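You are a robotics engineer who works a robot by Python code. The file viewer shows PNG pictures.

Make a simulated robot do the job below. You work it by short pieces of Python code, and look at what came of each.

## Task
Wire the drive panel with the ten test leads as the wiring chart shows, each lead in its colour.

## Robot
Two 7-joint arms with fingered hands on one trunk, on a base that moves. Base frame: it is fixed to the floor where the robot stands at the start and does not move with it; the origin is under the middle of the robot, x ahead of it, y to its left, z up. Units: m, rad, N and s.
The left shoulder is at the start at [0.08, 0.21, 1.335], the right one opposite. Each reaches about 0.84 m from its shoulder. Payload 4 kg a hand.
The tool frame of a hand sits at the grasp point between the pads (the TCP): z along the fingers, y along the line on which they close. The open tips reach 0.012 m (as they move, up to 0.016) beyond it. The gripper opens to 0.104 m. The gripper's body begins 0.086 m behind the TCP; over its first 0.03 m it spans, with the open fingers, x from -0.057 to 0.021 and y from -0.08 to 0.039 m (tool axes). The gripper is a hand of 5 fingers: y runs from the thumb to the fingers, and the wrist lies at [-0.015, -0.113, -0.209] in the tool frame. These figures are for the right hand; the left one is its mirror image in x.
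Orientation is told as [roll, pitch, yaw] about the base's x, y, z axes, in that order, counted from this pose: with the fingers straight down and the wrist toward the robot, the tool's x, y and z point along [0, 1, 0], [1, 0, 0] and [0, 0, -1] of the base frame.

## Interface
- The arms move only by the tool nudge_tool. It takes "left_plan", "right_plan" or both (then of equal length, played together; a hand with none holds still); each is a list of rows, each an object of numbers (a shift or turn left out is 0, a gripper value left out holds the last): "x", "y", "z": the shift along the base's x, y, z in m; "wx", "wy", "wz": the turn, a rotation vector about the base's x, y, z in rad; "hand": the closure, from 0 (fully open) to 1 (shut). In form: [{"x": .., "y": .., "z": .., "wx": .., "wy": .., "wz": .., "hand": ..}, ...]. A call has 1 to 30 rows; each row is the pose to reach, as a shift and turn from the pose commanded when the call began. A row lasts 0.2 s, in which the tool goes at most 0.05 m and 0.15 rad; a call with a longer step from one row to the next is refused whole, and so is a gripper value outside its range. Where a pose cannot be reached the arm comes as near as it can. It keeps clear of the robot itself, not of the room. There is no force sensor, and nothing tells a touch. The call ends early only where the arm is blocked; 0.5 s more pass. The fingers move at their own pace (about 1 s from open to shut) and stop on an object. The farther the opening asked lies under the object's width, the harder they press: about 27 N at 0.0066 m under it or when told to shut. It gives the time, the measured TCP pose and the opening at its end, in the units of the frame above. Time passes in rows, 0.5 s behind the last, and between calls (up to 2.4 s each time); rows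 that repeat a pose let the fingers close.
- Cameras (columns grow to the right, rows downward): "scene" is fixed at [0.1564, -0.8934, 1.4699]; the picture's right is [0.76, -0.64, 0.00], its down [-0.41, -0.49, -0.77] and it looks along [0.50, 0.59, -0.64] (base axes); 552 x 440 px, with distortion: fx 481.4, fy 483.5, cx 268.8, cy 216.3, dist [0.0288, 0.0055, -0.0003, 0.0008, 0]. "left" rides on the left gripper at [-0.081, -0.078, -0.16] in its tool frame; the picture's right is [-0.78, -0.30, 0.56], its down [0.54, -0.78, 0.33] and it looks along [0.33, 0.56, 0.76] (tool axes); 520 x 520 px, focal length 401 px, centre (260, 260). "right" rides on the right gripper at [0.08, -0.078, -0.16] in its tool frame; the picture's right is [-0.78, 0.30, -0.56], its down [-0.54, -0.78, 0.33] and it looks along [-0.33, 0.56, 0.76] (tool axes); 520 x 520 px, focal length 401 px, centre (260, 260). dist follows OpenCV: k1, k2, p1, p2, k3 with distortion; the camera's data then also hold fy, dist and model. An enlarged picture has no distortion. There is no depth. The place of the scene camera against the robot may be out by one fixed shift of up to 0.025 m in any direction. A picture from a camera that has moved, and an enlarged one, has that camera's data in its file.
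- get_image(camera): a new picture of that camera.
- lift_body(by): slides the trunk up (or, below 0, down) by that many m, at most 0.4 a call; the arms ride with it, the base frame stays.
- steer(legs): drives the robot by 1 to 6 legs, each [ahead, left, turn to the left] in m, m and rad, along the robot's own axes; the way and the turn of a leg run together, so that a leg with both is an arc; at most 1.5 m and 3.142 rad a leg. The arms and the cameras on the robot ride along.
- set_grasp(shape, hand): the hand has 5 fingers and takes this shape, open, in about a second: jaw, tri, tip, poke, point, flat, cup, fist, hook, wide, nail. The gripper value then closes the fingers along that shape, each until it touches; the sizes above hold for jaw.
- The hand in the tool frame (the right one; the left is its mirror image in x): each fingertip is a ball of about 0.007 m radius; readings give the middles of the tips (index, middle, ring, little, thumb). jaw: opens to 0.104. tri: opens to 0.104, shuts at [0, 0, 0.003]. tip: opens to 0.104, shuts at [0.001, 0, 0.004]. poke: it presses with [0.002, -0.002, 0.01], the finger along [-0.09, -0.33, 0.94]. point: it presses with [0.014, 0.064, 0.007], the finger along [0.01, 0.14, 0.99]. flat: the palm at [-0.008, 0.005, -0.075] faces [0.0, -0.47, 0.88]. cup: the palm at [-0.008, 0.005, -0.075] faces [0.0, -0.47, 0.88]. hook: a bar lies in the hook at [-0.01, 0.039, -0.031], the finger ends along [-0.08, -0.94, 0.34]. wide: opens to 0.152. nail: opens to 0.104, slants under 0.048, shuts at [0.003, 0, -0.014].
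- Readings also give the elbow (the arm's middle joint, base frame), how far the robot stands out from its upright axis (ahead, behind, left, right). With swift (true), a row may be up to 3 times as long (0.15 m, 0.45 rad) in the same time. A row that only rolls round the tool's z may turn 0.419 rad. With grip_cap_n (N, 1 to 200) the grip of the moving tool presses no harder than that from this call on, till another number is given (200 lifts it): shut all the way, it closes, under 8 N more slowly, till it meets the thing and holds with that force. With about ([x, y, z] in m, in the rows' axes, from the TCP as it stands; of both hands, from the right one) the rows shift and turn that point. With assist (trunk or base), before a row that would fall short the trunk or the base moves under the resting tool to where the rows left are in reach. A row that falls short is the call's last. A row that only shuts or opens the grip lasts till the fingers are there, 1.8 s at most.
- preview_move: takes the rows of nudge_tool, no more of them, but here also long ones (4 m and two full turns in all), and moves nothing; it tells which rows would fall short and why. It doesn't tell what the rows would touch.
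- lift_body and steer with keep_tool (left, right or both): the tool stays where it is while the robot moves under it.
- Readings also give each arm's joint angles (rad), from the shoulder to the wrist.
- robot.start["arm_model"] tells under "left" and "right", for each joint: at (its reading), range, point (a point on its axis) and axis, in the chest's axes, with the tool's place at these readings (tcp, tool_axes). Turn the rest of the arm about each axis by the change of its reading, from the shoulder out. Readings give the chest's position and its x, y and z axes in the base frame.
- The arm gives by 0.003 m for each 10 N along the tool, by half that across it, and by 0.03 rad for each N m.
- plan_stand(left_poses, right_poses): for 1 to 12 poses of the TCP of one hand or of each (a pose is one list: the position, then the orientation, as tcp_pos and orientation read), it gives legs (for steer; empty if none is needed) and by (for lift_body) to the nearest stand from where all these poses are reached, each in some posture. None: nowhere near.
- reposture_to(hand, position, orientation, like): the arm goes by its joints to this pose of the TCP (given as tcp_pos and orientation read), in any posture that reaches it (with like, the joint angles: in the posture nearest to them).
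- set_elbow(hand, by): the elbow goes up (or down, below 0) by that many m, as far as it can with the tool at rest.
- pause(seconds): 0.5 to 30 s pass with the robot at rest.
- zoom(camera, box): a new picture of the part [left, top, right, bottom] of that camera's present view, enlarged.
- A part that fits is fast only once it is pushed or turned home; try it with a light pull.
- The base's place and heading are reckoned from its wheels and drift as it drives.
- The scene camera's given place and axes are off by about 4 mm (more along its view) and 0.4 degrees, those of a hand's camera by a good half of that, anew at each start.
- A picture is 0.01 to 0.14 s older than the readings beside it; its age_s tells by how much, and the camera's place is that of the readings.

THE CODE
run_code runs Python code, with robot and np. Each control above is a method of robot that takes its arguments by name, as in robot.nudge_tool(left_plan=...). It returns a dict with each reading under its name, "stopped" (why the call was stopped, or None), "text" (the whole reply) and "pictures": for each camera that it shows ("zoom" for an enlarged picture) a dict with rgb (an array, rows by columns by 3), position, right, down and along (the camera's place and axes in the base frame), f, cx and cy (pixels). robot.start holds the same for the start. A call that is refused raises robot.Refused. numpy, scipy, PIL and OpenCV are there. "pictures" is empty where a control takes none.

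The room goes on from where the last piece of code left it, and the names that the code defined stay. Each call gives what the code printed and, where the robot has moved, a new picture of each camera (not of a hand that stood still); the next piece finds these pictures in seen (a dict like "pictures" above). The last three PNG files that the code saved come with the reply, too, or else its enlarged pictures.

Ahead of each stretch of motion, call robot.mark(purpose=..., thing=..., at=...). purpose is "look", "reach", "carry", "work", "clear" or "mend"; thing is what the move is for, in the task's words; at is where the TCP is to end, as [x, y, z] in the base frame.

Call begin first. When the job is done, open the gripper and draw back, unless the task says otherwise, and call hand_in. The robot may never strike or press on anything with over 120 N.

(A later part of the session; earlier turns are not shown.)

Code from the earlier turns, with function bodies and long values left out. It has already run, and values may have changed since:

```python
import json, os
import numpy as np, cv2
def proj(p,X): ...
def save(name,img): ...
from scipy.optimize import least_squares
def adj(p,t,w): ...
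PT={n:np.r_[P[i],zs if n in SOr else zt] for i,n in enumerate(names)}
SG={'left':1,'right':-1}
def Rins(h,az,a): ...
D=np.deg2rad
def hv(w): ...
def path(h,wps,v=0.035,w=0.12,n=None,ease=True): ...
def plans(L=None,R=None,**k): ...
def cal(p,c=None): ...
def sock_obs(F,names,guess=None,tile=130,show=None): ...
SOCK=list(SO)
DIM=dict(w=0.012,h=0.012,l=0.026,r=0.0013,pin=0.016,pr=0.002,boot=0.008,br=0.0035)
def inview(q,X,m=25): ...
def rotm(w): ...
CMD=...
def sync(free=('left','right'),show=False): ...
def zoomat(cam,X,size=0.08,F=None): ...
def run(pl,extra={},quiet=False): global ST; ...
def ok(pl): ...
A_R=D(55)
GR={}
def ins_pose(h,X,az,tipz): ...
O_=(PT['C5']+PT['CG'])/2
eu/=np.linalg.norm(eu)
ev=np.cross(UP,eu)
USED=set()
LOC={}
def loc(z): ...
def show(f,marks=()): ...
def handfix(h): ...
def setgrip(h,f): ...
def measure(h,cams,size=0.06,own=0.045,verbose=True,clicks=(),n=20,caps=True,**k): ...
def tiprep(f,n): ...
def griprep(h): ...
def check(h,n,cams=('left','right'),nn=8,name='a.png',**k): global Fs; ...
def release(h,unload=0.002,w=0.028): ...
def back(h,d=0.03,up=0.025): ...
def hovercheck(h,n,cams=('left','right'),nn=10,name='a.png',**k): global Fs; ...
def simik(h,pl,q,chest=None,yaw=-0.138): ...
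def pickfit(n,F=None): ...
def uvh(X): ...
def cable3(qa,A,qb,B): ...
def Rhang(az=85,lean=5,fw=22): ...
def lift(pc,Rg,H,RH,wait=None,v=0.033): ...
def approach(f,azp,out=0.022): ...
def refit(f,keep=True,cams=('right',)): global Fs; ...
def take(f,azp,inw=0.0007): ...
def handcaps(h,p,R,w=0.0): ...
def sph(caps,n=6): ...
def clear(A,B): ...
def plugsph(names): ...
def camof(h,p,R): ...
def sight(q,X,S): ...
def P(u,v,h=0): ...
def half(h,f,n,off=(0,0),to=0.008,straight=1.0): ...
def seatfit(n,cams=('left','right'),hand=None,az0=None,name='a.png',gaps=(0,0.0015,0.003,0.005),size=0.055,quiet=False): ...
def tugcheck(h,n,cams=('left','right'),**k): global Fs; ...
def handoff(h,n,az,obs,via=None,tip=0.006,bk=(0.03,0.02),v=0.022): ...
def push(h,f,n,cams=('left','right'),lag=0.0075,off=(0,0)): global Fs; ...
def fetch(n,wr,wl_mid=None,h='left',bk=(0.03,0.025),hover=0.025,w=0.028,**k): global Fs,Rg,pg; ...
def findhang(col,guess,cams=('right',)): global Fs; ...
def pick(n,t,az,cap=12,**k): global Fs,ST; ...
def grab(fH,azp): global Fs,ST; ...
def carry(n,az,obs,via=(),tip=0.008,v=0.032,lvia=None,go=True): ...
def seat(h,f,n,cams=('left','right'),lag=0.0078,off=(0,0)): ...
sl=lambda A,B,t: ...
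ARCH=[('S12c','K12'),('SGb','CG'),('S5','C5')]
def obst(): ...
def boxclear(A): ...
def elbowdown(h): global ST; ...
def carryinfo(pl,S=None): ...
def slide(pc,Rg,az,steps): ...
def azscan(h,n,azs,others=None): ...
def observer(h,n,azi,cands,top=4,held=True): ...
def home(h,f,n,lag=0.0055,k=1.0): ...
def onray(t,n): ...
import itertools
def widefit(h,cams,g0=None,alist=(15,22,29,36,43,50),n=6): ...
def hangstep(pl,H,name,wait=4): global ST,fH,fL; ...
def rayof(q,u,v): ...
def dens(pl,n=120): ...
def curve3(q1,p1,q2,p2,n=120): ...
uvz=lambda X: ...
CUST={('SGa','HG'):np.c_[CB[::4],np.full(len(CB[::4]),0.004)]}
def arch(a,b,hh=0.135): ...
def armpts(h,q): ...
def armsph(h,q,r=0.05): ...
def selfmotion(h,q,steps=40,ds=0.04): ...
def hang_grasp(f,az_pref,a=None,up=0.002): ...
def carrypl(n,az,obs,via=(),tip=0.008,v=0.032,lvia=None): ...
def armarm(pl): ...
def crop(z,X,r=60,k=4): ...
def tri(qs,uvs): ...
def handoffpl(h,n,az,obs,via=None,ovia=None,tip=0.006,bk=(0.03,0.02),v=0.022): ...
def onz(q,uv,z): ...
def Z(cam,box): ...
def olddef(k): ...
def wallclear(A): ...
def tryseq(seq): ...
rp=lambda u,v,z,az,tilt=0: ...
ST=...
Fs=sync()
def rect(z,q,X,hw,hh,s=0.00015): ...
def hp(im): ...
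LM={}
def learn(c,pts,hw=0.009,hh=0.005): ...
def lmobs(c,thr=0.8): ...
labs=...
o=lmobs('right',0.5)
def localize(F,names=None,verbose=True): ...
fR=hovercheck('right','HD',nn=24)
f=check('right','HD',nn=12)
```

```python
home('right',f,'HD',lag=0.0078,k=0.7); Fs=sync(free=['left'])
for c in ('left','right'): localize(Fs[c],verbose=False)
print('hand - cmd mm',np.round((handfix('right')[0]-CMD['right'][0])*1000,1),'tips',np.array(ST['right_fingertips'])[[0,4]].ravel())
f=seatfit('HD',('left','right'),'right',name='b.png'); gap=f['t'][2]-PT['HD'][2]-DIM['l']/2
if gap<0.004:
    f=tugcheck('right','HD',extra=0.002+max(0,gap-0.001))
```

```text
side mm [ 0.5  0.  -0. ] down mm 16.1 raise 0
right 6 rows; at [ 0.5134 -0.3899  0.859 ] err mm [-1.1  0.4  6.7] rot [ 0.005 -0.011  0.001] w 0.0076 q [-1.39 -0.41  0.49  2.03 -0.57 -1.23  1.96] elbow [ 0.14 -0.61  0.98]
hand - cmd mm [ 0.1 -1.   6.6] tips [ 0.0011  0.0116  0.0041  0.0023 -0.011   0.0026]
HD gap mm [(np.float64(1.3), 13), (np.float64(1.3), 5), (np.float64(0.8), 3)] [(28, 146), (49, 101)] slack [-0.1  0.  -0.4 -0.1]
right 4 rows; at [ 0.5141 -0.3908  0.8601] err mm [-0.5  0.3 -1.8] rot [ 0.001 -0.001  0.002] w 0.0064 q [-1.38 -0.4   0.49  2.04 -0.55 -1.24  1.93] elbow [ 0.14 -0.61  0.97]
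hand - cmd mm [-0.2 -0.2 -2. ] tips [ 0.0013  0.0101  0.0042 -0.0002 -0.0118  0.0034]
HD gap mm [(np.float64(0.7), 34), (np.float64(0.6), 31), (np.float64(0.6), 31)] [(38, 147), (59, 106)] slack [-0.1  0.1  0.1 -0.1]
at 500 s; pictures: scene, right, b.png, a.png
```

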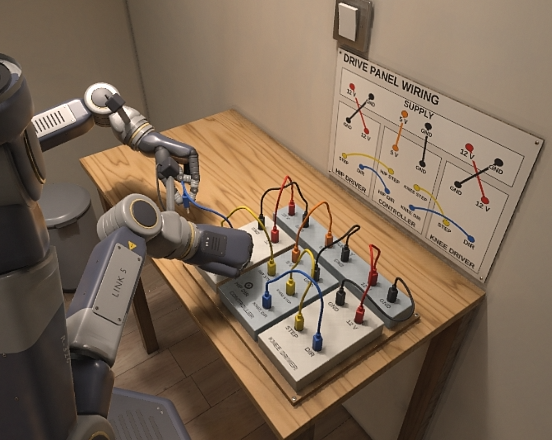

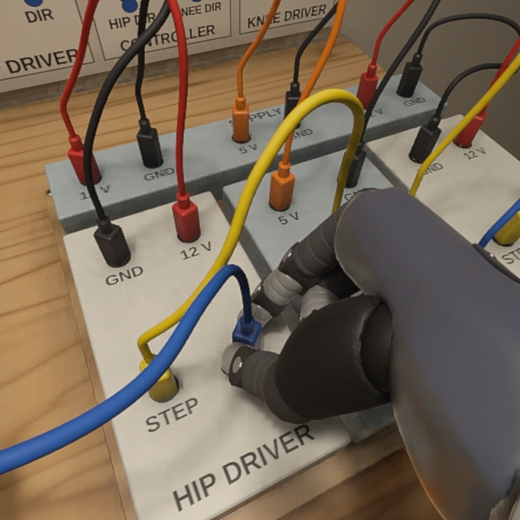

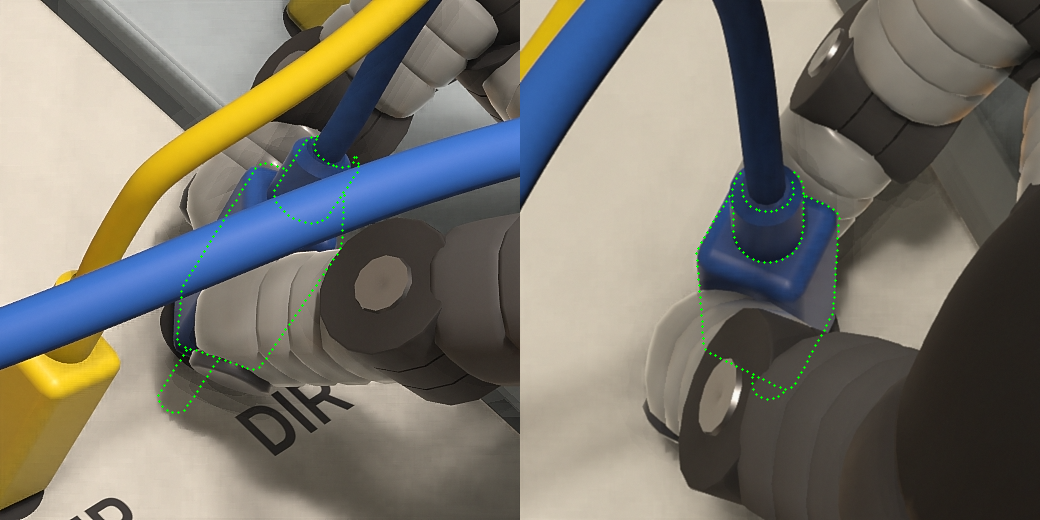

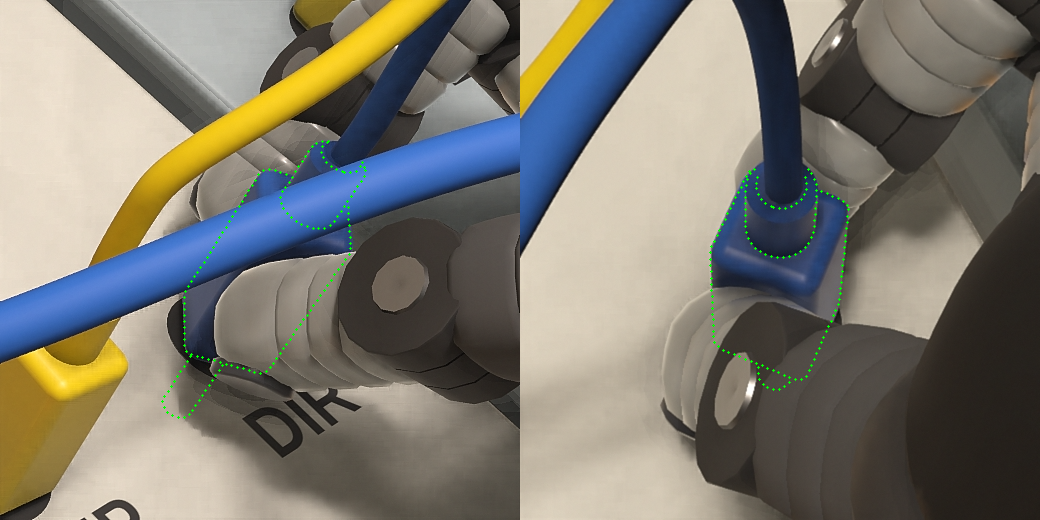

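```python
USED.add('HD')
G=GR['left'][1]; a=np.rad2deg(np.arctan2(G[2,0],SG['left']*G[0,0]))
fL=widefit('left',('left','scene'),alist=(a-2,a+4),n=6);setgrip('left',fL);griprep('left');save('a.png',show(fL)); os.remove('b.png')
CUST[('HD','x')]=np.array([np.r_[PT['HD']+[0,0,z],0.004] for z in np.arange(0.04,0.115,0.01)]); ARCH.append(('HD','x'))
azscan('left','CHD',[135,140,145,150,155,160])
for azi in (140,148):
    print(azi); o=observer('left','CHD',azi,itertools.product([0.16,0.19,0.22,0.25],[-0.09,-0.06,-0.03,0.0,0.04,0.08],[0.02,0.05,0.09],[-75,-90,-105,-120]),top=8,held=False)
```

```text
a 40.57943671299129
  63 [(66, 111), (66, 165)] centre [ 0.5049 -0.2475  0.8955] pin dir [-0.018 -0.061 -0.998] tilt 3.6 face az 65.9 slack [-0.  -0.1 -0.2  0.4] sd [0.3 0.3 0.4]
  14 [(60, 111), (25, 170)] centre [ 0.5053 -0.248   0.8953] pin dir [-0.001 -0.083 -0.997] tilt 4.8 face az 67.0 slack [0.  0.  0.2 0.1] sd [0.3 0.4 0.4]
a 46.57943671299129
  -4 [(20, 110), (43, 152)] centre [ 0.504  -0.2464  0.8928] pin dir [ 0.073 -0.013 -0.997] tilt 4.3 face az 85.7 slack [-0.  -0.  -0.3  0.3] sd [0.3 0.4 0.4]
  -7 [(19, 110), (41, 150)] centre [ 0.504  -0.2464  0.8927] pin dir [ 0.075 -0.011 -0.997] tilt 4.3 face az 86.5 slack [-0.  -0.  -0.3  0.3] sd [0.3 0.4 0.5]
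left in hand: centre mm [-1.8 -2.8  6. ] a 46.1 side -1.5 roll 0.3
  left CHD az 135 plugs 9 mm, arches 8, panel 4 mm, reach 0.000/0.53
  left CHD az 140 plugs 12 mm, arches 10, panel 4 mm, reach 0.000/0.49
  left CHD az 145 plugs 15 mm, arches 14, panel 4 mm, reach 0.000/0.45
  left CHD az 150 plugs 17 mm, arches 17, panel 4 mm, reach 0.000/0.40
  left CHD az 155 plugs 19 mm, arches 21, panel 4 mm, reach 0.000/0.36
  left CHD az 160 plugs 21 mm, arches 24, panel 4 mm, reach 0.000/0.32
140
  9.0 (0.25, -0.06, 0.02, -75) [12.  6.  1.] 42 0.214 0.085 35
  9.0 (0.25, -0.03, 0.05, -75) [11.  6.  1.] 26 0.216 0.076 39
  9.0 (0.22, -0.03, 0.02, -75) [11.  6.  1.] 32 0.187 0.045 38
  8.9 (0.25, -0.09, 0.02, -75) [12.  6.  0.] 74 0.216 0.101 34
  8.8 (0.25, -0.06, 0.05, -75) [11.  5.  0.] 57 0.213 0.087 38
  8.8 (0.22, -0.06, 0.02, -75) [11.  5. -0.] 67 0.184 0.06 37
  8.8 (0.22, -0.03, 0.05, -75) [10.  5. -0.] 49 0.186 0.047 42
  8.7 (0.25, -0.03, 0.09, -75) [ 9.  4. -0.] 47 0.217 0.083 43
148
  8.7 (0.25, -0.06, 0.02, -75) [12.  6. -0.] 42 0.207 0.085 35
  8.6 (0.25, -0.03, 0.05, -75) [10.  5. -1.] 26 0.208 0.076 39
  8.6 (0.25, -0.09, 0.02, -75) [12.  6. -1.] 74 0.208 0.101 34
  8.6 (0.22, -0.03, 0.02, -75) [10.  5. -1.] 32 0.18 0.045 38
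  8.5 (0.22, -0.06, 0.02, -75) [10.  5. -1.] 67 0.177 0.06 37
  8.5 (0.25, -0.06, 0.05, -75) [10.  4. -1.] 57 0.206 0.087 38
  8.4 (0.22, -0.09, 0.02, -75) [11.  5. -1.] 95 0.179 0.079 36
  8.4 (0.25, -0.09, 0.05, -75) [10.  4. -1.] 86 0.202 0.104 37
at 500 s; pictures: a.png
```

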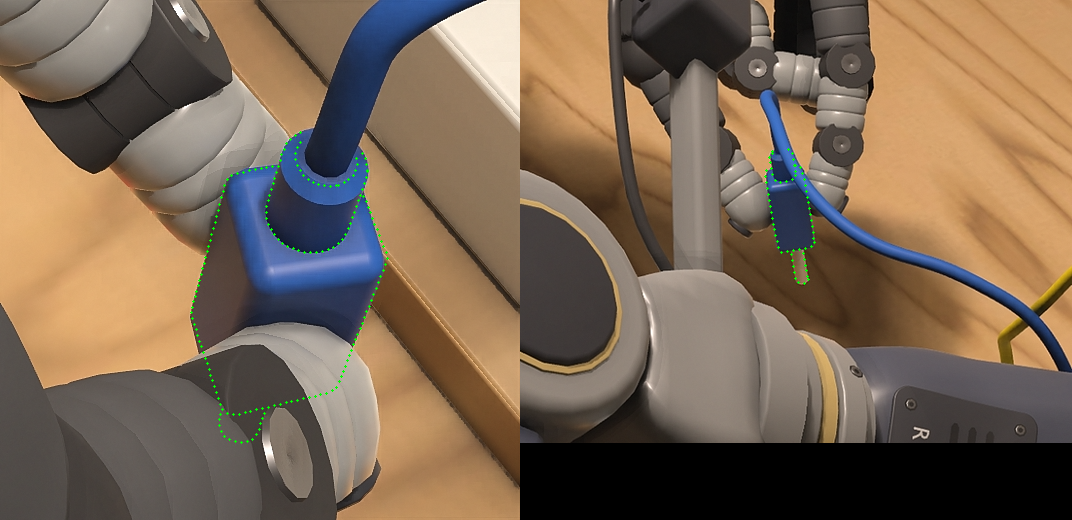

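```python
o=observer('left','CHD',145,itertools.product([0.17,0.19,0.21],[-0.09,-0.07,-0.05,-0.03],[0.02,0.04],[-88,-98]),top=6,held=False)
GRs=dict(GR); GR['right']=None
lp=lambda u,v,z,az:ins_pose('left',P(u,v),D(az),z)
def lastpl(obs,LV,azi=145,v=0.028):
    du,dv,dz,azo=obs; pv=PT['CHD']+du*eu+dv*ev+[0,0,dz+0.03]; Rv=Rins('right',D(azo),A_R); b=back('right',0.04,0.018)
    wr=[b[:3]+(0.018,),(P(-0.03,-0.165)+[0,0,0.055],sl(b[1],Rv,0.25),None),(P(0.07,-0.185)+[0,0,0.055],sl(b[1],Rv,0.7),None),(pv,Rv,None)]
    p1,R1=ins_pose('left',PT['CHD'],D(azi),0.006)
    wl=[lp(*x)+(1.0,) for x in LV]+[(p1+[-0.008,0,0.012],R1,1.0,0.018),(p1,R1,1.0,0.008)]
    pr=path('right',wr,v=v*1.25); pll=path('left',wl,v=v)
    return pr,pll,p1,pv
LV=[(-0.20,-0.135,0.03,72),(-0.13,-0.16,0.035,88),(-0.06,-0.155,0.032,118)]
obs=(0.19,-0.07,0.025,-92)
pr,pll,p1,pv=lastpl(obs,LV); print(len(pr),len(pll))
def merge(pr,pll,lead):
    N=max(len(pr),len(pll)+lead); return {'left':([(CMD['left'][0],CMD['left'][1],1.0)]*lead+pll+[pll[-1]]*N)[:N],'right':(pr+[pr[-1]]*N)[:N]}
pl=merge(pr,pll,2); carryinfo(pl); armarm(pl); print(ok(pl))
print([round(clear(sph(handcaps('left',*x[:2])),obst())*1000) for x in pl['left']])
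print([round(clear(sph(handcaps('right',*x[:2],0.007)),obst())*1000) for x in pl['right']])
qs,_=simik('left',pl['left'],ST['left_joint angles'])
for q in qs[::3]:
    a_=armpts('left',q); print(np.round(q,2),'elbow',np.round(a_[3],2),'wrist',np.round(a_[5],2),round(np.hypot(*(a_[5][:2]-[0.138,-0.264])),3))
GR.update(GRs)
```

```text
8.3 (0.21, -0.09, 0.02, -88) [10.  4. -2.] 40 0.174 0.079 38
  7.6 (0.19, -0.09, 0.02, -88) [ 9.  3. -2.] 62 0.154 0.067 39
  7.6 (0.19, -0.07, 0.02, -88) [ 9.  3. -2.] 43 0.15 0.051 40
  7.5 (0.21, -0.09, 0.04, -88) [ 9.  3. -2.] 51 0.172 0.081 40
  7.5 (0.21, -0.07, 0.04, -88) [ 9.  3. -2.] 33 0.171 0.066 41
  6.9 (0.17, -0.09, 0.02, -88) [ 8.  3. -3.] 85 0.135 0.059 41
12 17
boots 0.000..0.000; hands 0.114; leads L 0.016 R 0.022; box L 0.006 R 0.033; wall 0.319
arm-arm mm [116, 123, 133, 137, 138, 137, 145, 163, 179, 197, 208, 203, 190, 172, 154, 142, 144, 145, 145]
  left end q [ 1.11 -0.63 -1.95  1.32 -1.53 -1.34  2.39] min margin 0.38
  right end q [-1.32 -1.56  0.83  1.77 -0.42  0.55  2.17] min margin -0.42
True
[85, 85, 82, 73, 61, 50, 40, 34, 31, 30, 31, 34, 33, 30, 26, 23, 19, 17, 16]
[1, 4, 20, 22, 32, 34, 43, 54, 50, 44, 48, 51, 51, 51, 51, 51, 51, 51, 51]
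[-0.74 -0.27  0.8   1.92  1.1  -1.22 -0.11] elbow [ 0.18 -0.01  0.96] wrist [ 0.47 -0.05  1.03] 0.395
[-0.73 -0.4   0.63  2.05  0.99 -1.03  0.06] elbow [0.15 0.03 0.97] wrist [ 0.43 -0.07  1.04] 0.352
[-0.5  -0.5  -0.11  2.19  0.04 -0.72  0.88] elbow [0.12 0.03 0.99] wrist [ 0.34 -0.17  1.05] 0.225
[-0.13 -0.41 -0.83  2.04 -0.86 -0.92  1.67] elbow [ 0.13 -0.02  0.97] wrist [ 0.29 -0.26  1.05] 0.151
[ 0.6  -0.29 -1.78  1.75 -1.16 -1.35  2.12] elbow [ 0.17 -0.09  0.96] wrist [ 0.26 -0.36  1.04] 0.157
[ 1.07 -0.63 -1.95  1.37 -1.53 -1.36  2.35] elbow [ 0.13 -0.2   1.  ] wrist [ 0.29 -0.45  1.03] 0.239
[ 1.11 -0.63 -1.95  1.32 -1.53 -1.34  2.39] elbow [ 0.14 -0.2   1.  ] wrist [ 0.3  -0.45  1.02] 0.246
at 500 s; pictures: scene
```

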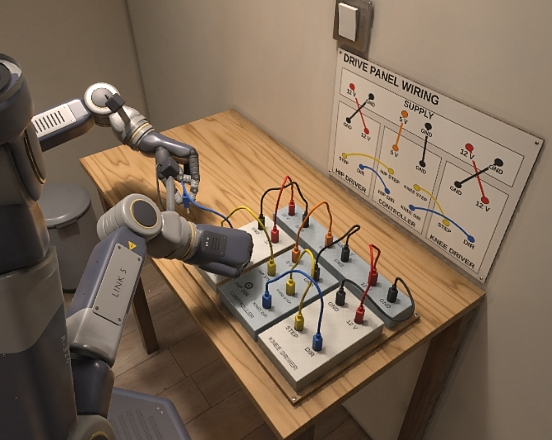

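```python
obs=(0.195,-0.08,0.022,-91)
GR['right']=None
pr,pll,p1,pv=lastpl(obs,LV); pl=merge(pr,pll,1)
if ok(pl):
    robot.mark(purpose='clear',thing='seated blue plug',at=list(pv)); release('right')
    pr,pll,p1,pv=lastpl(obs,LV); pl=merge(pr,pll,1); carryinfo(pl)
    if ok(pl):
        robot.mark(purpose='carry',thing='blue test lead to socket HIP DIR',at=list(p1)); run(pl)
        fL=hovercheck('left','CHD',nn=16)
```

```text
boots 0.000..0.000; hands 0.109; leads L 0.016 R 0.022; box L 0.006 R 0.033; wall 0.338
left 18 rows; at [ 0.4911 -0.4465  0.8801] err mm [1.  0.2 0.3] rot [ 0.003  0.001 -0.001] w 0.0066 q [-0.78  0.47 -0.8   1.33 -0.64 -1.9   2.68] elbow [ 0.34 -0.16  0.97]
right 18 rows; at [ 0.3975 -0.6405  0.894 ] err mm [-0.3 -0.4  0.1] rot [-0.003 -0.002  0.001] w 0.0272 q [-0.95 -0.98  1.29  1.76  1.76 -1.12 -0.46] elbow [ 0.   -0.66  1.08]
sockets seen {'left': 2, 'right': 0} tips [-0.0006  0.0089  0.0053  0.0001 -0.0134  0.0019]
  109 [(81, 110), (101, 177)] centre [ 0.4923 -0.452   0.8766] pin dir [-0.042 -0.037 -0.998] tilt 3.2 face az 140.6 slack [ 0.2 -0.1 -0.1  0.2] sd [0.3 0.3 0.3]
  108 [(80, 110), (100, 174)] centre [ 0.4922 -0.4521  0.8767] pin dir [-0.042 -0.036 -0.998] tilt 3.1 face az 138.3 slack [ 0.1 -0.2 -0.1  0.2] sd [0.3 0.3 0.3]
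tip - CHD mm [-1.9 -1.   6. ] tilt 3.2
left in hand: centre mm [-1.4 -3.1  5.5] a 45.4 side -4.6 roll 4.5
at 507 s; pictures: scene, right, left, a.png
```

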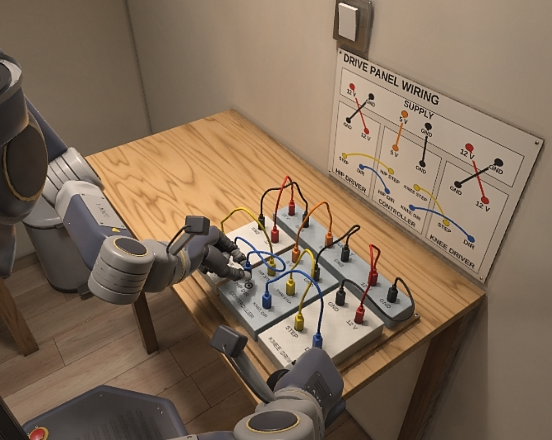

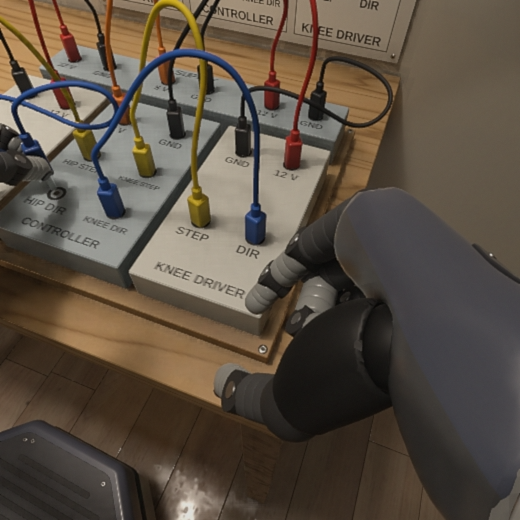

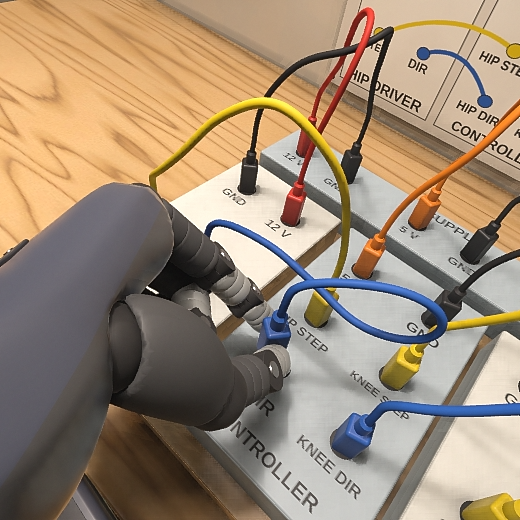

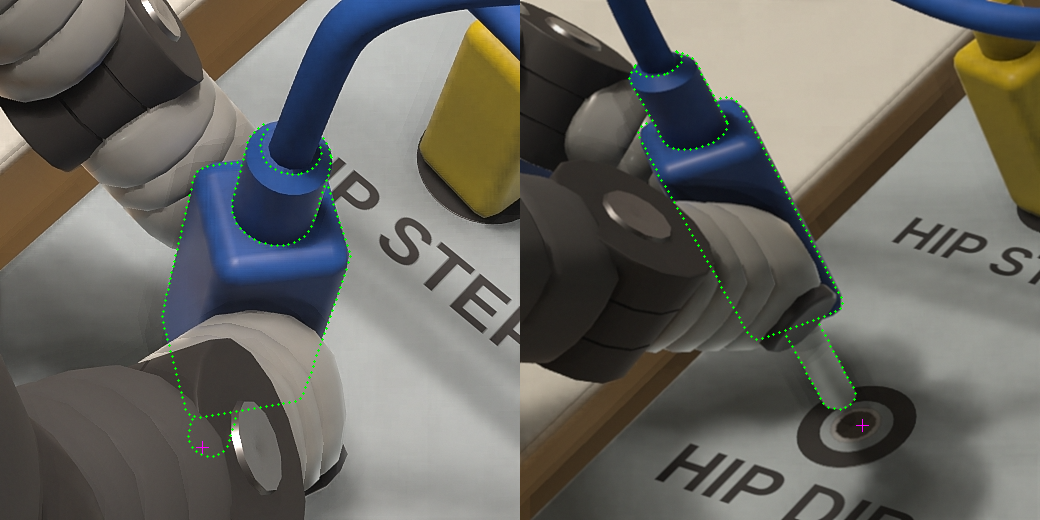

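```python
localize(Fs['left'])
save('b.png',learn('left',{'KNEE':(0.018,-0.115),'KDIR':(0.038,-0.115),'ROL':(0.005,-0.13),'LER':(0.022,-0.13),'HSTEP':(-0.02,-0.067),'KSTEP':(0.015,-0.067)}))
localize(Fs['right']); localize(Fs['scene'])
fL=measure('left',('left','right','scene'),n=16); tiprep(fL,'CHD'); setgrip('left',fL); griprep('left'); save('a.png',show(fL,[PT['CHD']]))
```

```text
left ['lmGND', 'lm12V'] corr [-0.6  0.3 -0.1  0.1  0.2  0.5] rms mm 0.02
right ['lmKNEE', 'lmKDIR', 'lmROL', 'lmLER', 'lmKSTEP'] corr [ 0.3 -0.7  0.  -0.1 -0.1 -1. ] rms mm 0.01
scene no sockets
  140 [(77, 111), (101, 176), (70, 141)] centre [ 0.493  -0.452   0.8759] pin dir [-0.042 -0.038 -0.998] tilt 3.3 face az 142.3 slack [-0.1  0.   0.1 -0.   0.   0. ] sd [0.3 0.3 0.3]
  138 [(76, 109), (102, 177), (67, 142)] centre [ 0.493  -0.452   0.8759] pin dir [-0.042 -0.038 -0.998] tilt 3.2 face az 141.8 slack [-0.1  0.   0.1 -0.   0.  -0. ] sd [0.3 0.2 0.3]
tip - CHD mm [-1.2 -1.1  5.3] tilt 3.3
left in hand: centre mm [-1.3 -2.7  6.4] a 45.5 side -4.7 roll 2.8
at 507 s; pictures: b.png, a.png
```

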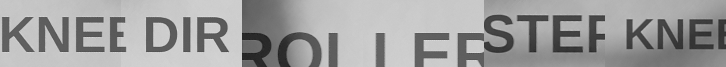

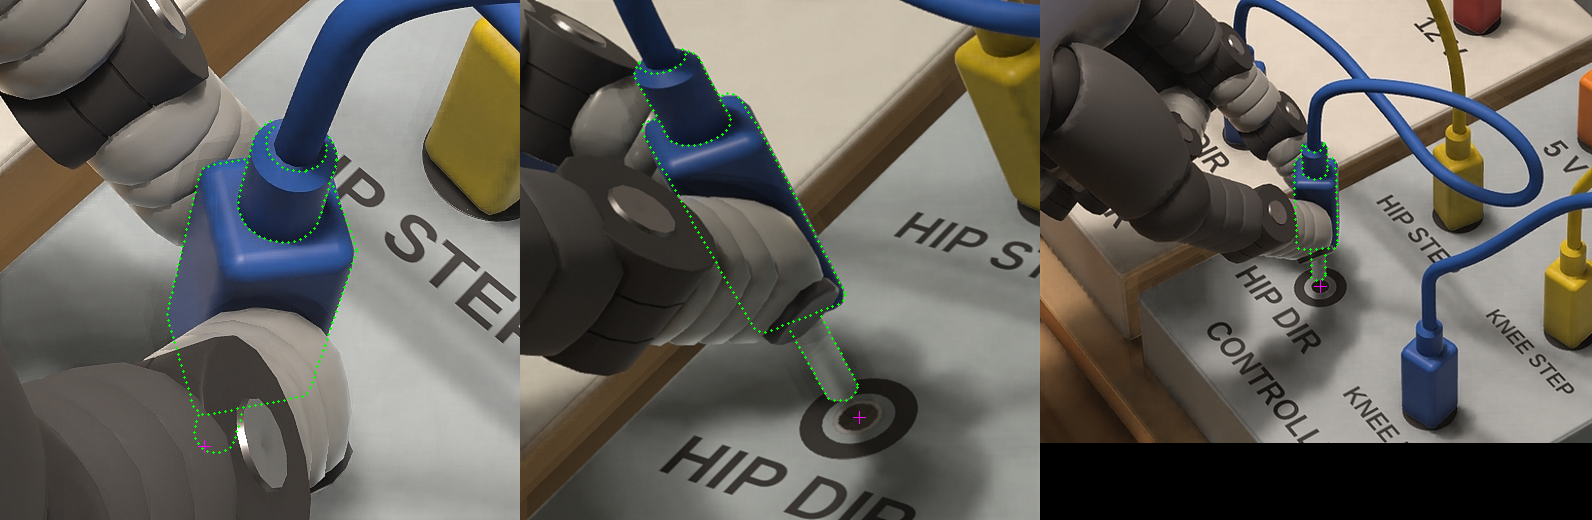

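```python
print(seat('left',fL,'CHD',cams=('left','right','scene')))
```

```text
left 5 rows; at [ 0.4906 -0.4469  0.8688] err mm [0.4 0.2 2.2] rot [-0.003  0.001  0.   ] w 0.0089 q [-0.88  0.44 -0.66  1.26 -0.74 -1.87  2.67] elbow [ 0.32 -0.16  0.97]
hand - cmd mm [-0.5 -0.5  1.4] tips [-0.0007  0.0098  0.0039  0.0001 -0.0134  0.0019]
  123 [(64, 110), (95, 164), (67, 138)] centre [ 0.4927 -0.453   0.8654] pin dir [-0.003  0.001 -1.   ] tilt 0.2 face az 138.2 slack [-0.1  0.   0.1 -0.  -0.1 -0. ] sd [0.3 0.3 0.4]
  114 [(77, 111), (88, 164), (53, 138)] centre [ 0.4926 -0.4529  0.8655] pin dir [-0.009  0.005 -1.   ] tilt 0.6 face az 141.4 slack [-0.1 -0.   0.1 -0.  -0.1 -0. ] sd [0.3 0.3 0.3]
tip - CHD mm [-0.4 -0.9 -5.2] tilt 0.2
left in hand: centre mm [-2.4 -2.8  5.6] a 45.2 side -4.6 roll 6.9
side mm [ 0.2  0.6 -0. ] down mm 17.5 raise 0
left 6 rows; at [ 0.4892 -0.4477  0.8572] err mm [-1.1 -1.3  8. ] rot [-0.013 -0.006  0.   ] w 0.0071 q [-0.89  0.43 -0.66  1.22 -0.75 -1.84  2.71] elbow [ 0.32 -0.16  0.96]
hand - cmd mm [-1.  -0.7  7.5] tips [-0.0015  0.0071  0.004  -0.0012 -0.0118  0.0027]
CHD gap mm [(np.float64(0.3), 107), (np.float64(0.2), 105), (np.float64(0.2), 75)] [(73, 112), (86, 161), (50, 134)] slack [ 0.   0.1 -0.1 -0.  -0.1  0.1]
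left 4 rows; at [ 0.4906 -0.4458  0.8579] err mm [ 1.   1.2 -1.8] rot [-0.001  0.005 -0.   ] w 0.0069 q [-0.89  0.43 -0.66  1.24 -0.74 -1.85  2.69] elbow [ 0.32 -0.16  0.96]
hand - cmd mm [-0.   0.1 -1.4] tips [-0.0001  0.0087  0.0046  0.0009 -0.0128  0.0023]
CHD gap mm [(np.float64(0.3), 110), (np.float64(0.3), 109), (np.float64(0.3), 80)] [(76, 112), (88, 164), (50, 137)] slack [ 0.   0.1 -0.1 -0.  -0.2  0.1]
CHD SEATED
True
at 511 s; pictures: scene, left, a.png
```

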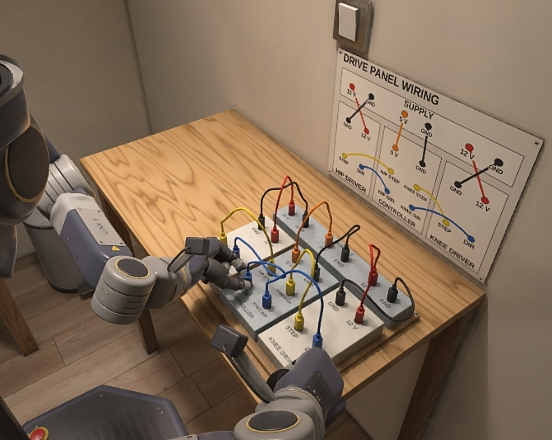

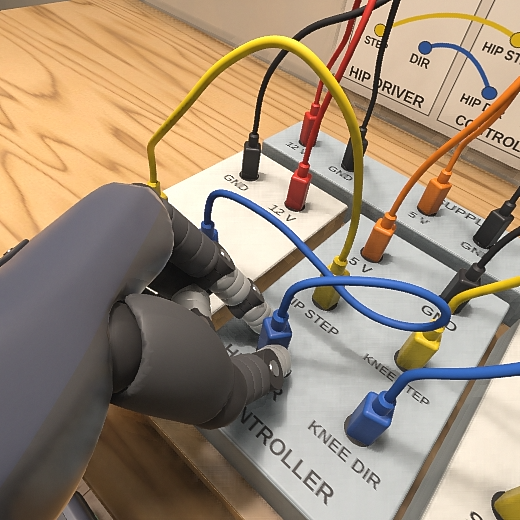

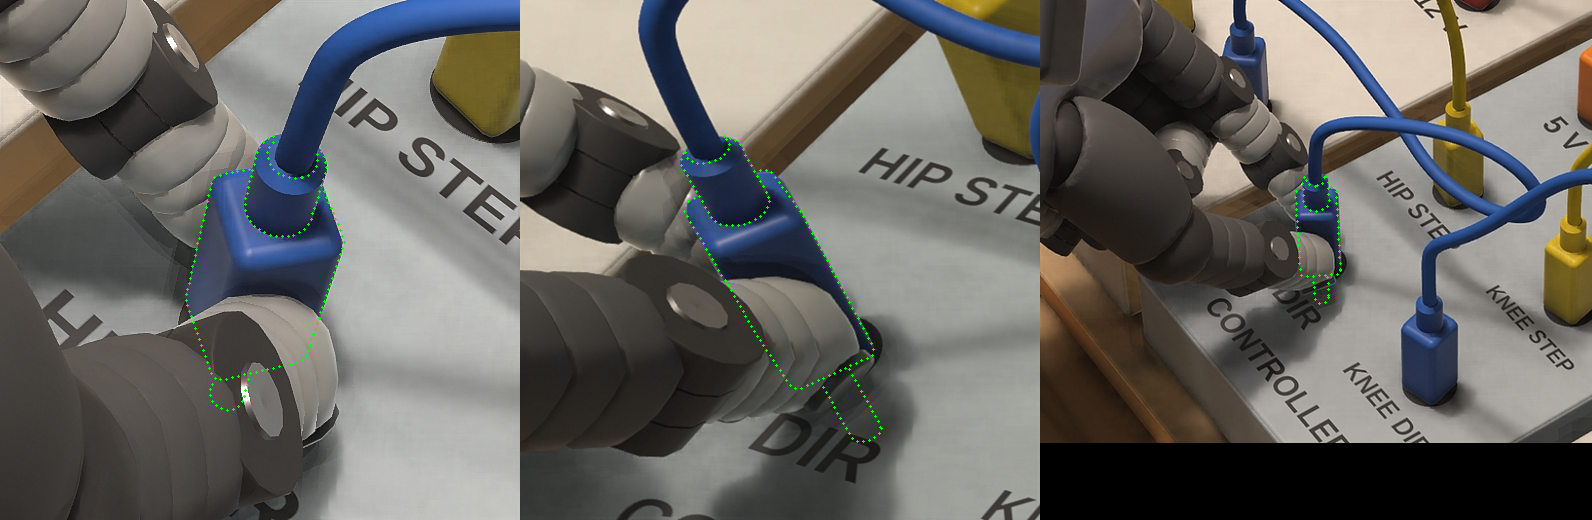

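```python
def allcheck(names,size=0.05):
    global Fs
    for c in ('left','right','scene'): localize(Fs[c],verbose=False)
    ims=[]
    for n in names:
        f=seatfit(n,('left','right','scene'),name=None,gaps=(0.0005,0.003),size=size)
        im=show(f); ims.append((n,im))
    return ims
Fs=sync(free=['right'])
names=['S12a','SGa','S5','SGb','S12c','SGc','HG','H12','C5','CG','KG','K12','CHS','CKS','HS','HD','KS','KD','CKD']
ims=allcheck(names); print(len(USED))
```

```text
S12a gap mm [(np.float64(0.8), 167), (np.float64(0.8), 167), (np.float64(0.8), 165)] [(103, 191), (120, 213), (87, 162)] slack [ 0.3  0.   0.2 -0.1 -0.2  0.1]
SGa gap mm [(np.float64(0.6), 119), (np.float64(0.6), 111), (np.float64(0.5), 111)] [(81, 189), (113, 208), (66, 162)] slack [ 0.2  0.1  0.2 -0.1 -0.1  0.1]
S5 gap mm [(np.float64(0.7), 114), (np.float64(0.7), 114), (np.float64(0.7), 110)] [(103, 191), (72, 199), (78, 161)] slack [ 0.  -0.1  0.   0.1 -0.3  0.1]
SGb gap mm [(np.float64(1.0), 120), (np.float64(1.0), 109), (np.float64(0.9), 100)] [(103, 193), (86, 194), (69, 160)] slack [ 0.1 -0.1  0.2  0.2 -0.  -0.1]
S12c gap mm [(np.float64(0.7), 69), (np.float64(0.7), 68), (np.float64(0.8), 67)] [(89, 188), (69, 161)] slack [-0.  -0.1 -0.4  0.2]
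SGc gap mm [(np.float64(0.4), 96), (np.float64(0.4), 94), (np.float64(0.4), 92)] [(104, 188), (79, 160)] slack [ 0.3  0.1 -0.2 -0. ]
HG gap mm [(np.float64(0.5), 132), (np.float64(0.6), 60), (np.float64(0.6), 56)] [(81, 181), (119, 210), (72, 161)] slack [ 0.2  0.1  0.1 -0.1 -0.1  0.2]
H12 gap mm [(np.float64(0.4), 163), (np.float64(0.4), 155), (np.float64(0.5), 122)] [(115, 178), (103, 201), (81, 158)] slack [ 0.3 -0.   0.2  0.  -0.1  0.1]
C5 gap mm [(np.float64(0.5), 121), (np.float64(0.4), 118), (np.float64(0.5), 89)] [(105, 176), (77, 193), (74, 157)] slack [ 0.3  0.1  0.2 -0.  -0.1  0.2]
CG gap mm [(np.float64(0.7), 101), (np.float64(0.7), 96), (np.float64(0.7), 86)] [(68, 179), (105, 187), (63, 159)] slack [ 0.2  0.1  0.3 -0.  -0.   0.2]
KG gap mm [(np.float64(0.6), 89), (np.float64(0.3), 87), (np.float64(0.4), 84)] [(98, 179), (77, 158)] slack [ 0.2  0.1 -0.1 -0.2]
K12 gap mm [(np.float64(0.7), 60), (np.float64(0.6), 54), (np.float64(0.6), 41)] [(98, 178), (48, 160)] slack [0.3 0.1 0.1 0.1]
CHS gap mm [(np.float64(0.6), 102), (np.float64(0.6), 96), (np.float64(0.6), 94)] [(71, 163), (91, 187), (68, 160)] slack [ 0.1  0.1  0.1 -0.1  0.   0.2]
CKS gap mm [(np.float64(0.6), 134), (np.float64(0.6), 131), (np.float64(0.6), 125)] [(67, 167), (109, 180), (85, 156)] slack [ 0.1  0.1  0.1  0.  -0.   0.2]
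HS gap mm [(np.float64(0.6), 31), (np.float64(0.6), 30), (np.float64(0.6), 29)] [(35, 172), (79, 161)] slack [ 0.   0.  -0.1 -0. ]
HD gap mm [(np.float64(0.3), 19), (np.float64(0.3), 18), (np.float64(0.3), 3)] [(43, 166), (58, 161)] slack [ 0.2 -0.   0.1  0.1]
KS gap mm [(np.float64(-0.1), 109), (np.float64(-0.0), 108), (np.float64(-0.0), 107)] [(90, 164), (100, 154)] slack [ 0.3  0.  -0.   0. ]
KD gap mm [(np.float64(0.1), 84), (np.float64(0.1), 82), (np.float64(0.1), 81)] [(81, 157), (81, 150)] slack [ 0.2  0.1 -0.  -0. ]
CKD gap mm [(np.float64(0.3), 140), (np.float64(0.4), 133), (np.float64(0.5), 125)] [(69, 148), (105, 173), (88, 155)] slack [ 0.2  0.3  0.1  0.  -0.   0.1]
20
at 511 s; pictures: 3220_zoom.png, 3221_zoom.png, 3222_zoom.png
```

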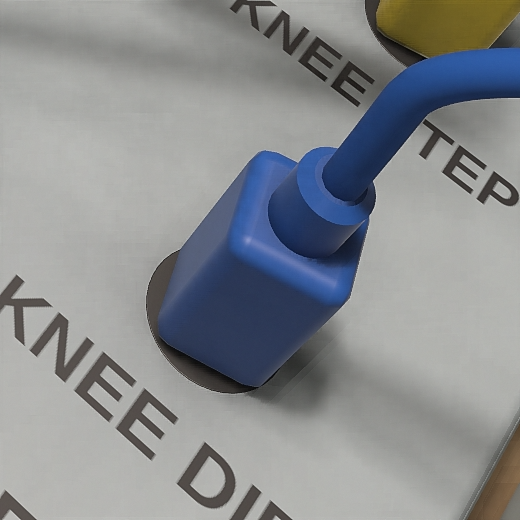

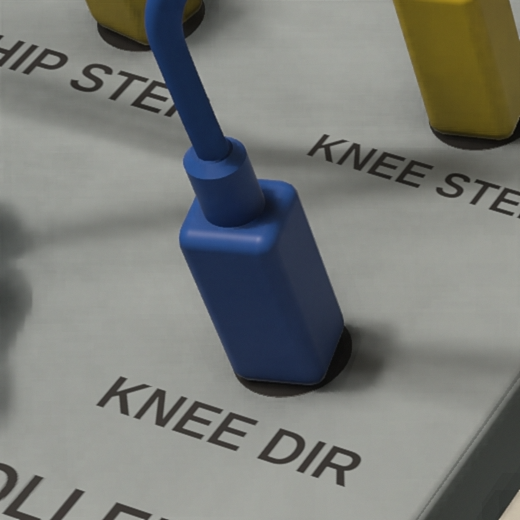

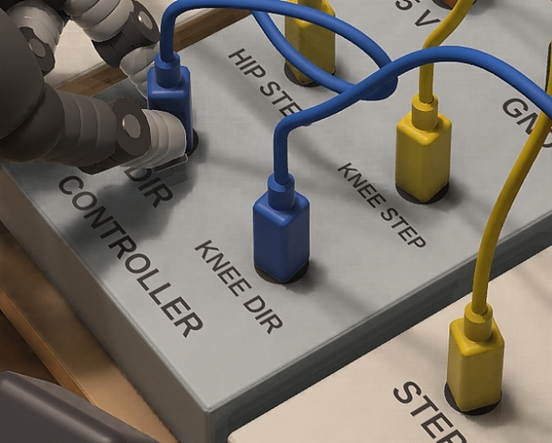

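```python
ARCH[:]=[a for a in ARCH if a[1]!='x']; ARCH.append(('HD','CHD')); GR['left']=None
R0l=CMD['left'][1]; RLf=Rins('left',D(95),D(55)); pLf=np.array([0.50,-0.17,1.02]); pRf=np.array([0.40,-0.71,1.01])
def finalpl():
    wl=[back('left',0.045,0.02),(np.array([0.435,-0.385,0.925]),sl(R0l,RLf,0.3),hv(0.03),0.025),(np.array([0.455,-0.28,0.99]),sl(R0l,RLf,0.75),0.45),(pLf,RLf,0.0)]
    wr=[(CMD['right'][0]+[0,-0.03,0.04],CMD['right'][1],None),(pRf,CMD['right'][1],0.0)]
    return plans(L=wl,R=wr,v=0.035)
pl=finalpl(); carryinfo(pl)
print([round(clear(sph(handcaps('left',*x[:2],0.007+0.04*max(0,0.7-x[2])/0.7)),obst())*1000) for x in pl['left']])
if ok(pl):
    robot.mark(purpose='clear',thing='wired drive panel',at=list(pLf)); release('left'); pl=finalpl()
    if ok(pl): run(pl)
    ST=robot.pause(seconds=1.5); Fs=sync()
    save('a.png',robot.zoom(camera='scene',box=[175,160,435,400])['pictures']['zoom']['rgb'])
    save('b.png',robot.zoom(camera='scene',box=[320,35,552,290])['pictures']['zoom']['rgb'])
```

```text
boots 0.000..0.000; hands 0.150; leads L 0.032 R 0.077; box L 0.024 R 0.074; wall 0.332
[4, 8, 19, 34, 44, 44, 45, 46, 65, 92, 120, 150, 180, 202, 208]
PREVIEW ["left hand would fall short: row 12, 13, 14, 15 (row 12: the arm would meet the robot's body; short by 0.036 m and 0.07 rad; the last pose is in reach with the trunk moved by 0.05 m; with assist the robot looks for a place from which the rows are in reach)"]
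at 511 s; pictures: scene
```

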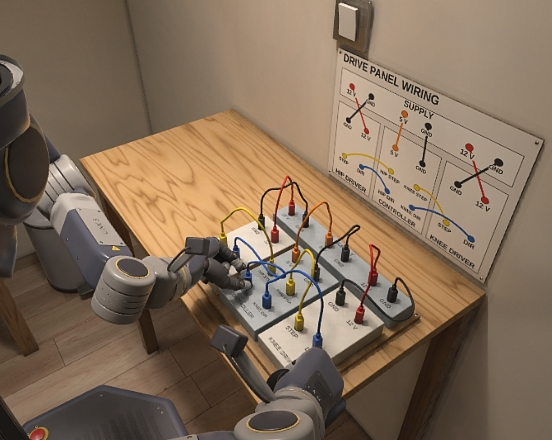

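```python
RLf=Rins('left',D(72),D(50)); pLf=np.array([0.53,-0.15,0.98])
def finalpl():
    wl=[back('left',0.045,0.02),(np.array([0.44,-0.36,0.905]),sl(R0l,RLf,0.55),hv(0.03),0.025),(np.array([0.475,-0.26,0.93]),sl(R0l,RLf,0.92),0.5),(pLf,RLf,0.0)]
    wr=[(CMD['right'][0]+[0,-0.03,0.04],CMD['right'][1],None),(pRf,CMD['right'][1],0.0)]
    return plans(L=wl,R=wr,v=0.035)
pl=finalpl(); carryinfo(pl)
cl=[round(clear(sph(handcaps('left',*x[:2],0.007+0.04*max(0,0.7-x[2])/0.7)),obst())*1000) for x in pl['left']]; print(cl)
if ok(pl) and min(cl[3:])>12:
    robot.mark(purpose='clear',thing='wired drive panel',at=list(pLf)); release('left'); pl=finalpl()
    if ok(pl): run(pl)
    Fs=sync()
    save('a.png',robot.zoom(camera='scene',box=[175,160,435,400])['pictures']['zoom']['rgb'])
    save('b.png',robot.zoom(camera='scene',box=[320,35,552,290])['pictures']['zoom']['rgb'])
```

```text
boots 0.000..0.000; hands 0.150; leads L 0.032 R 0.074; box L 0.025 R 0.066; wall 0.287
[4, 10, 21, 33, 40, 40, 38, 36, 34, 34, 35, 38, 44, 57, 77, 101, 130, 162, 180, 186]
left 20 rows; at [ 0.5304 -0.1496  0.9806] err mm [0.4 0.4 0.6] rot [ 0.    -0.002  0.001] w 0.0936 q [-1.34 -0.84  1.42  2.1   1.4  -1.07  0.26] elbow [0.21 0.15 1.04]
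right 20 rows; at [ 0.4004 -0.7092  1.0108] err mm [0.4 0.8 0.8] rot [-0.002 -0.002  0.001] w 0.0972 q [-1.16 -0.97  1.89  1.67  1.78 -1.57 -0.28] elbow [ 0.05 -0.68  1.07]
at 519 s; pictures: scene, right, left, a.png, b.png
```

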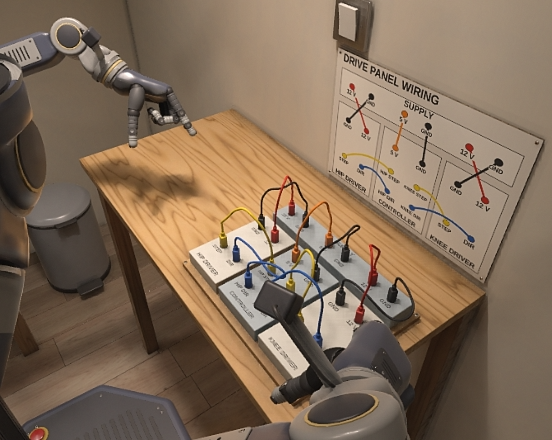

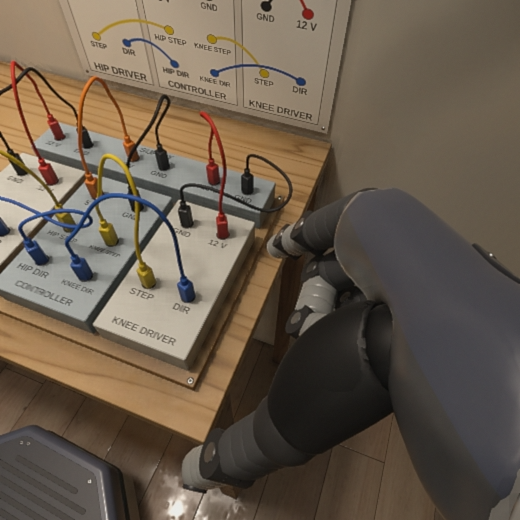

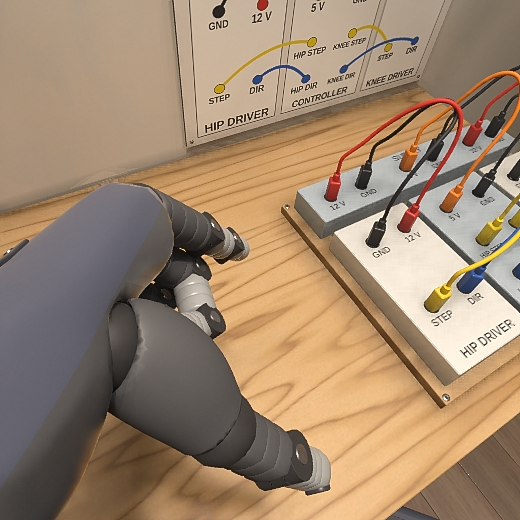

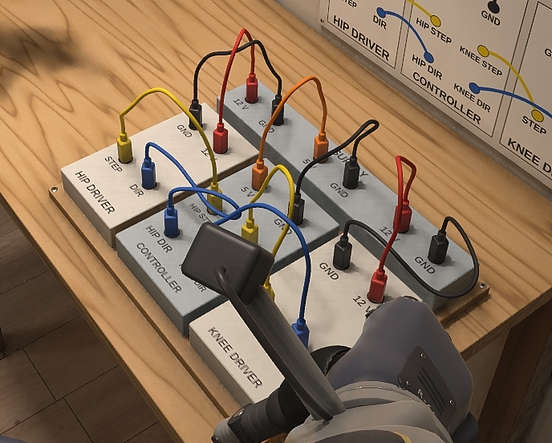

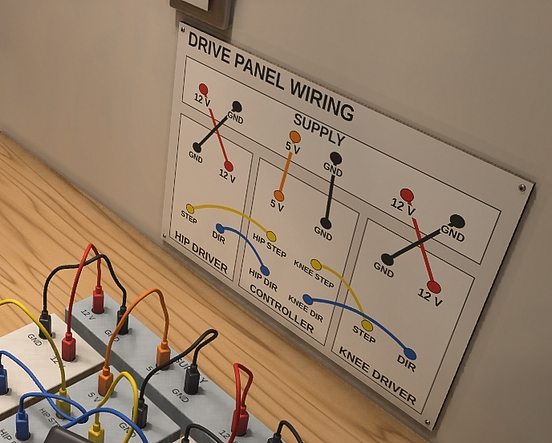

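```python
ims=allcheck(['CHD','HD','HS','CHS','CKD','HG','H12','S12a'])
save('a.png',ims[0][1]); save('b.png',ims[1][1])
```

```text
CHD gap mm [(np.float64(0.3), 81), (np.float64(0.3), 79), (np.float64(2.3), 46)] [(96, 177), (70, 163)] slack [-0.1  0.  -0.1  0.2]
HD gap mm [(np.float64(0.9), 67), (np.float64(1.1), 59), (np.float64(1.1), 58)] [(74, 173), (77, 161)] slack [0.1 0.  0.1 0.4]
HS gap mm [(np.float64(0.5), 107), (np.float64(0.6), 102), (np.float64(0.5), 101)] [(106, 166), (83, 160)] slack [-0.1 -0.1 -0.2  0. ]
CHS gap mm [(np.float64(0.8), 131), (np.float64(0.8), 126), (np.float64(0.8), 122)] [(112, 184), (78, 175), (72, 160)] slack [ 0.1 -0.   0.1  0.   0.   0.3]
CKD gap mm [(np.float64(0.0), 13), (np.float64(0.0), 12), (np.float64(0.1), 11)] [(90, 162), (3, 156)] slack [ 0.1  0.  -0.1 -0. ]
HG gap mm [(np.float64(0.6), 82), (np.float64(0.6), 74), (np.float64(0.8), 26)] [(56, 168), (93, 194), (63, 160)] slack [ 0.  -0.   0.  -0.   0.   0.3]
H12 gap mm [(np.float64(0.7), 170), (np.float64(0.7), 167), (np.float64(0.7), 161)] [(104, 177), (111, 186), (86, 158)] slack [ 0.2 -0.1  0.1  0.1  0.   0.3]
S12a gap mm [(np.float64(1.0), 167), (np.float64(1.1), 164), (np.float64(0.9), 162)] [(108, 173), (108, 196), (84, 162)] slack [ 0.  -0.   0.  -0.1 -0.1  0.2]
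at 542 s; pictures: a.png, b.png
```

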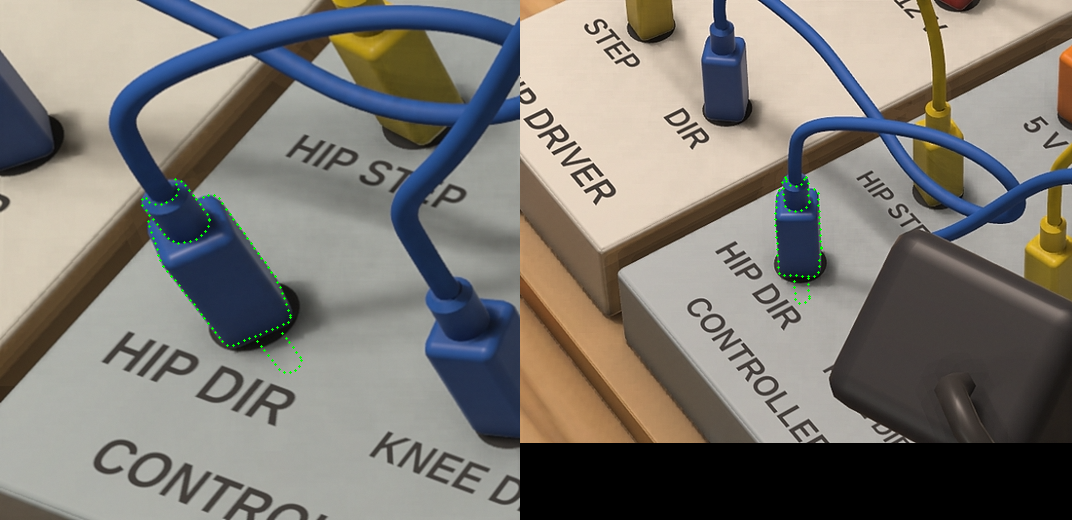

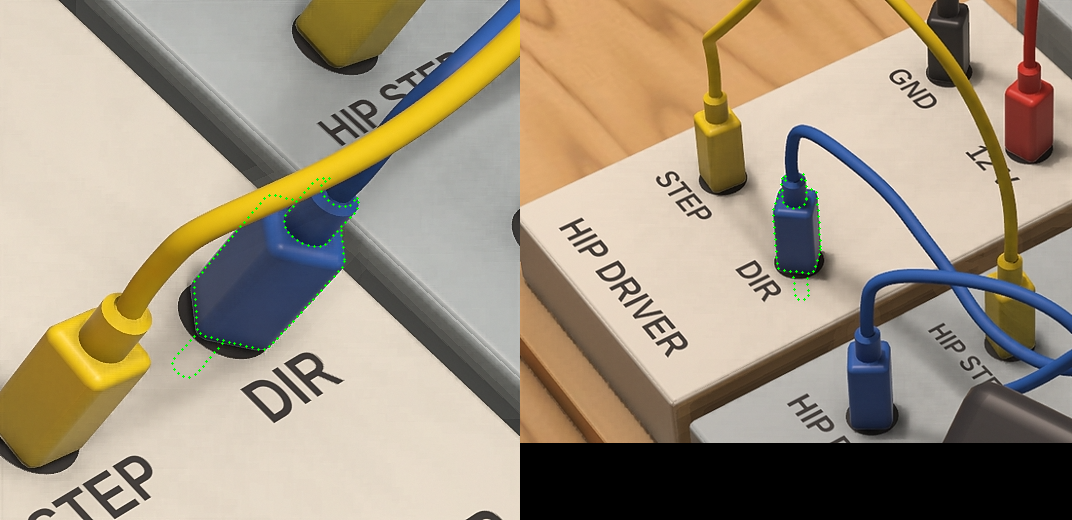

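Request:
hand_in()

```text
Handed in.
```

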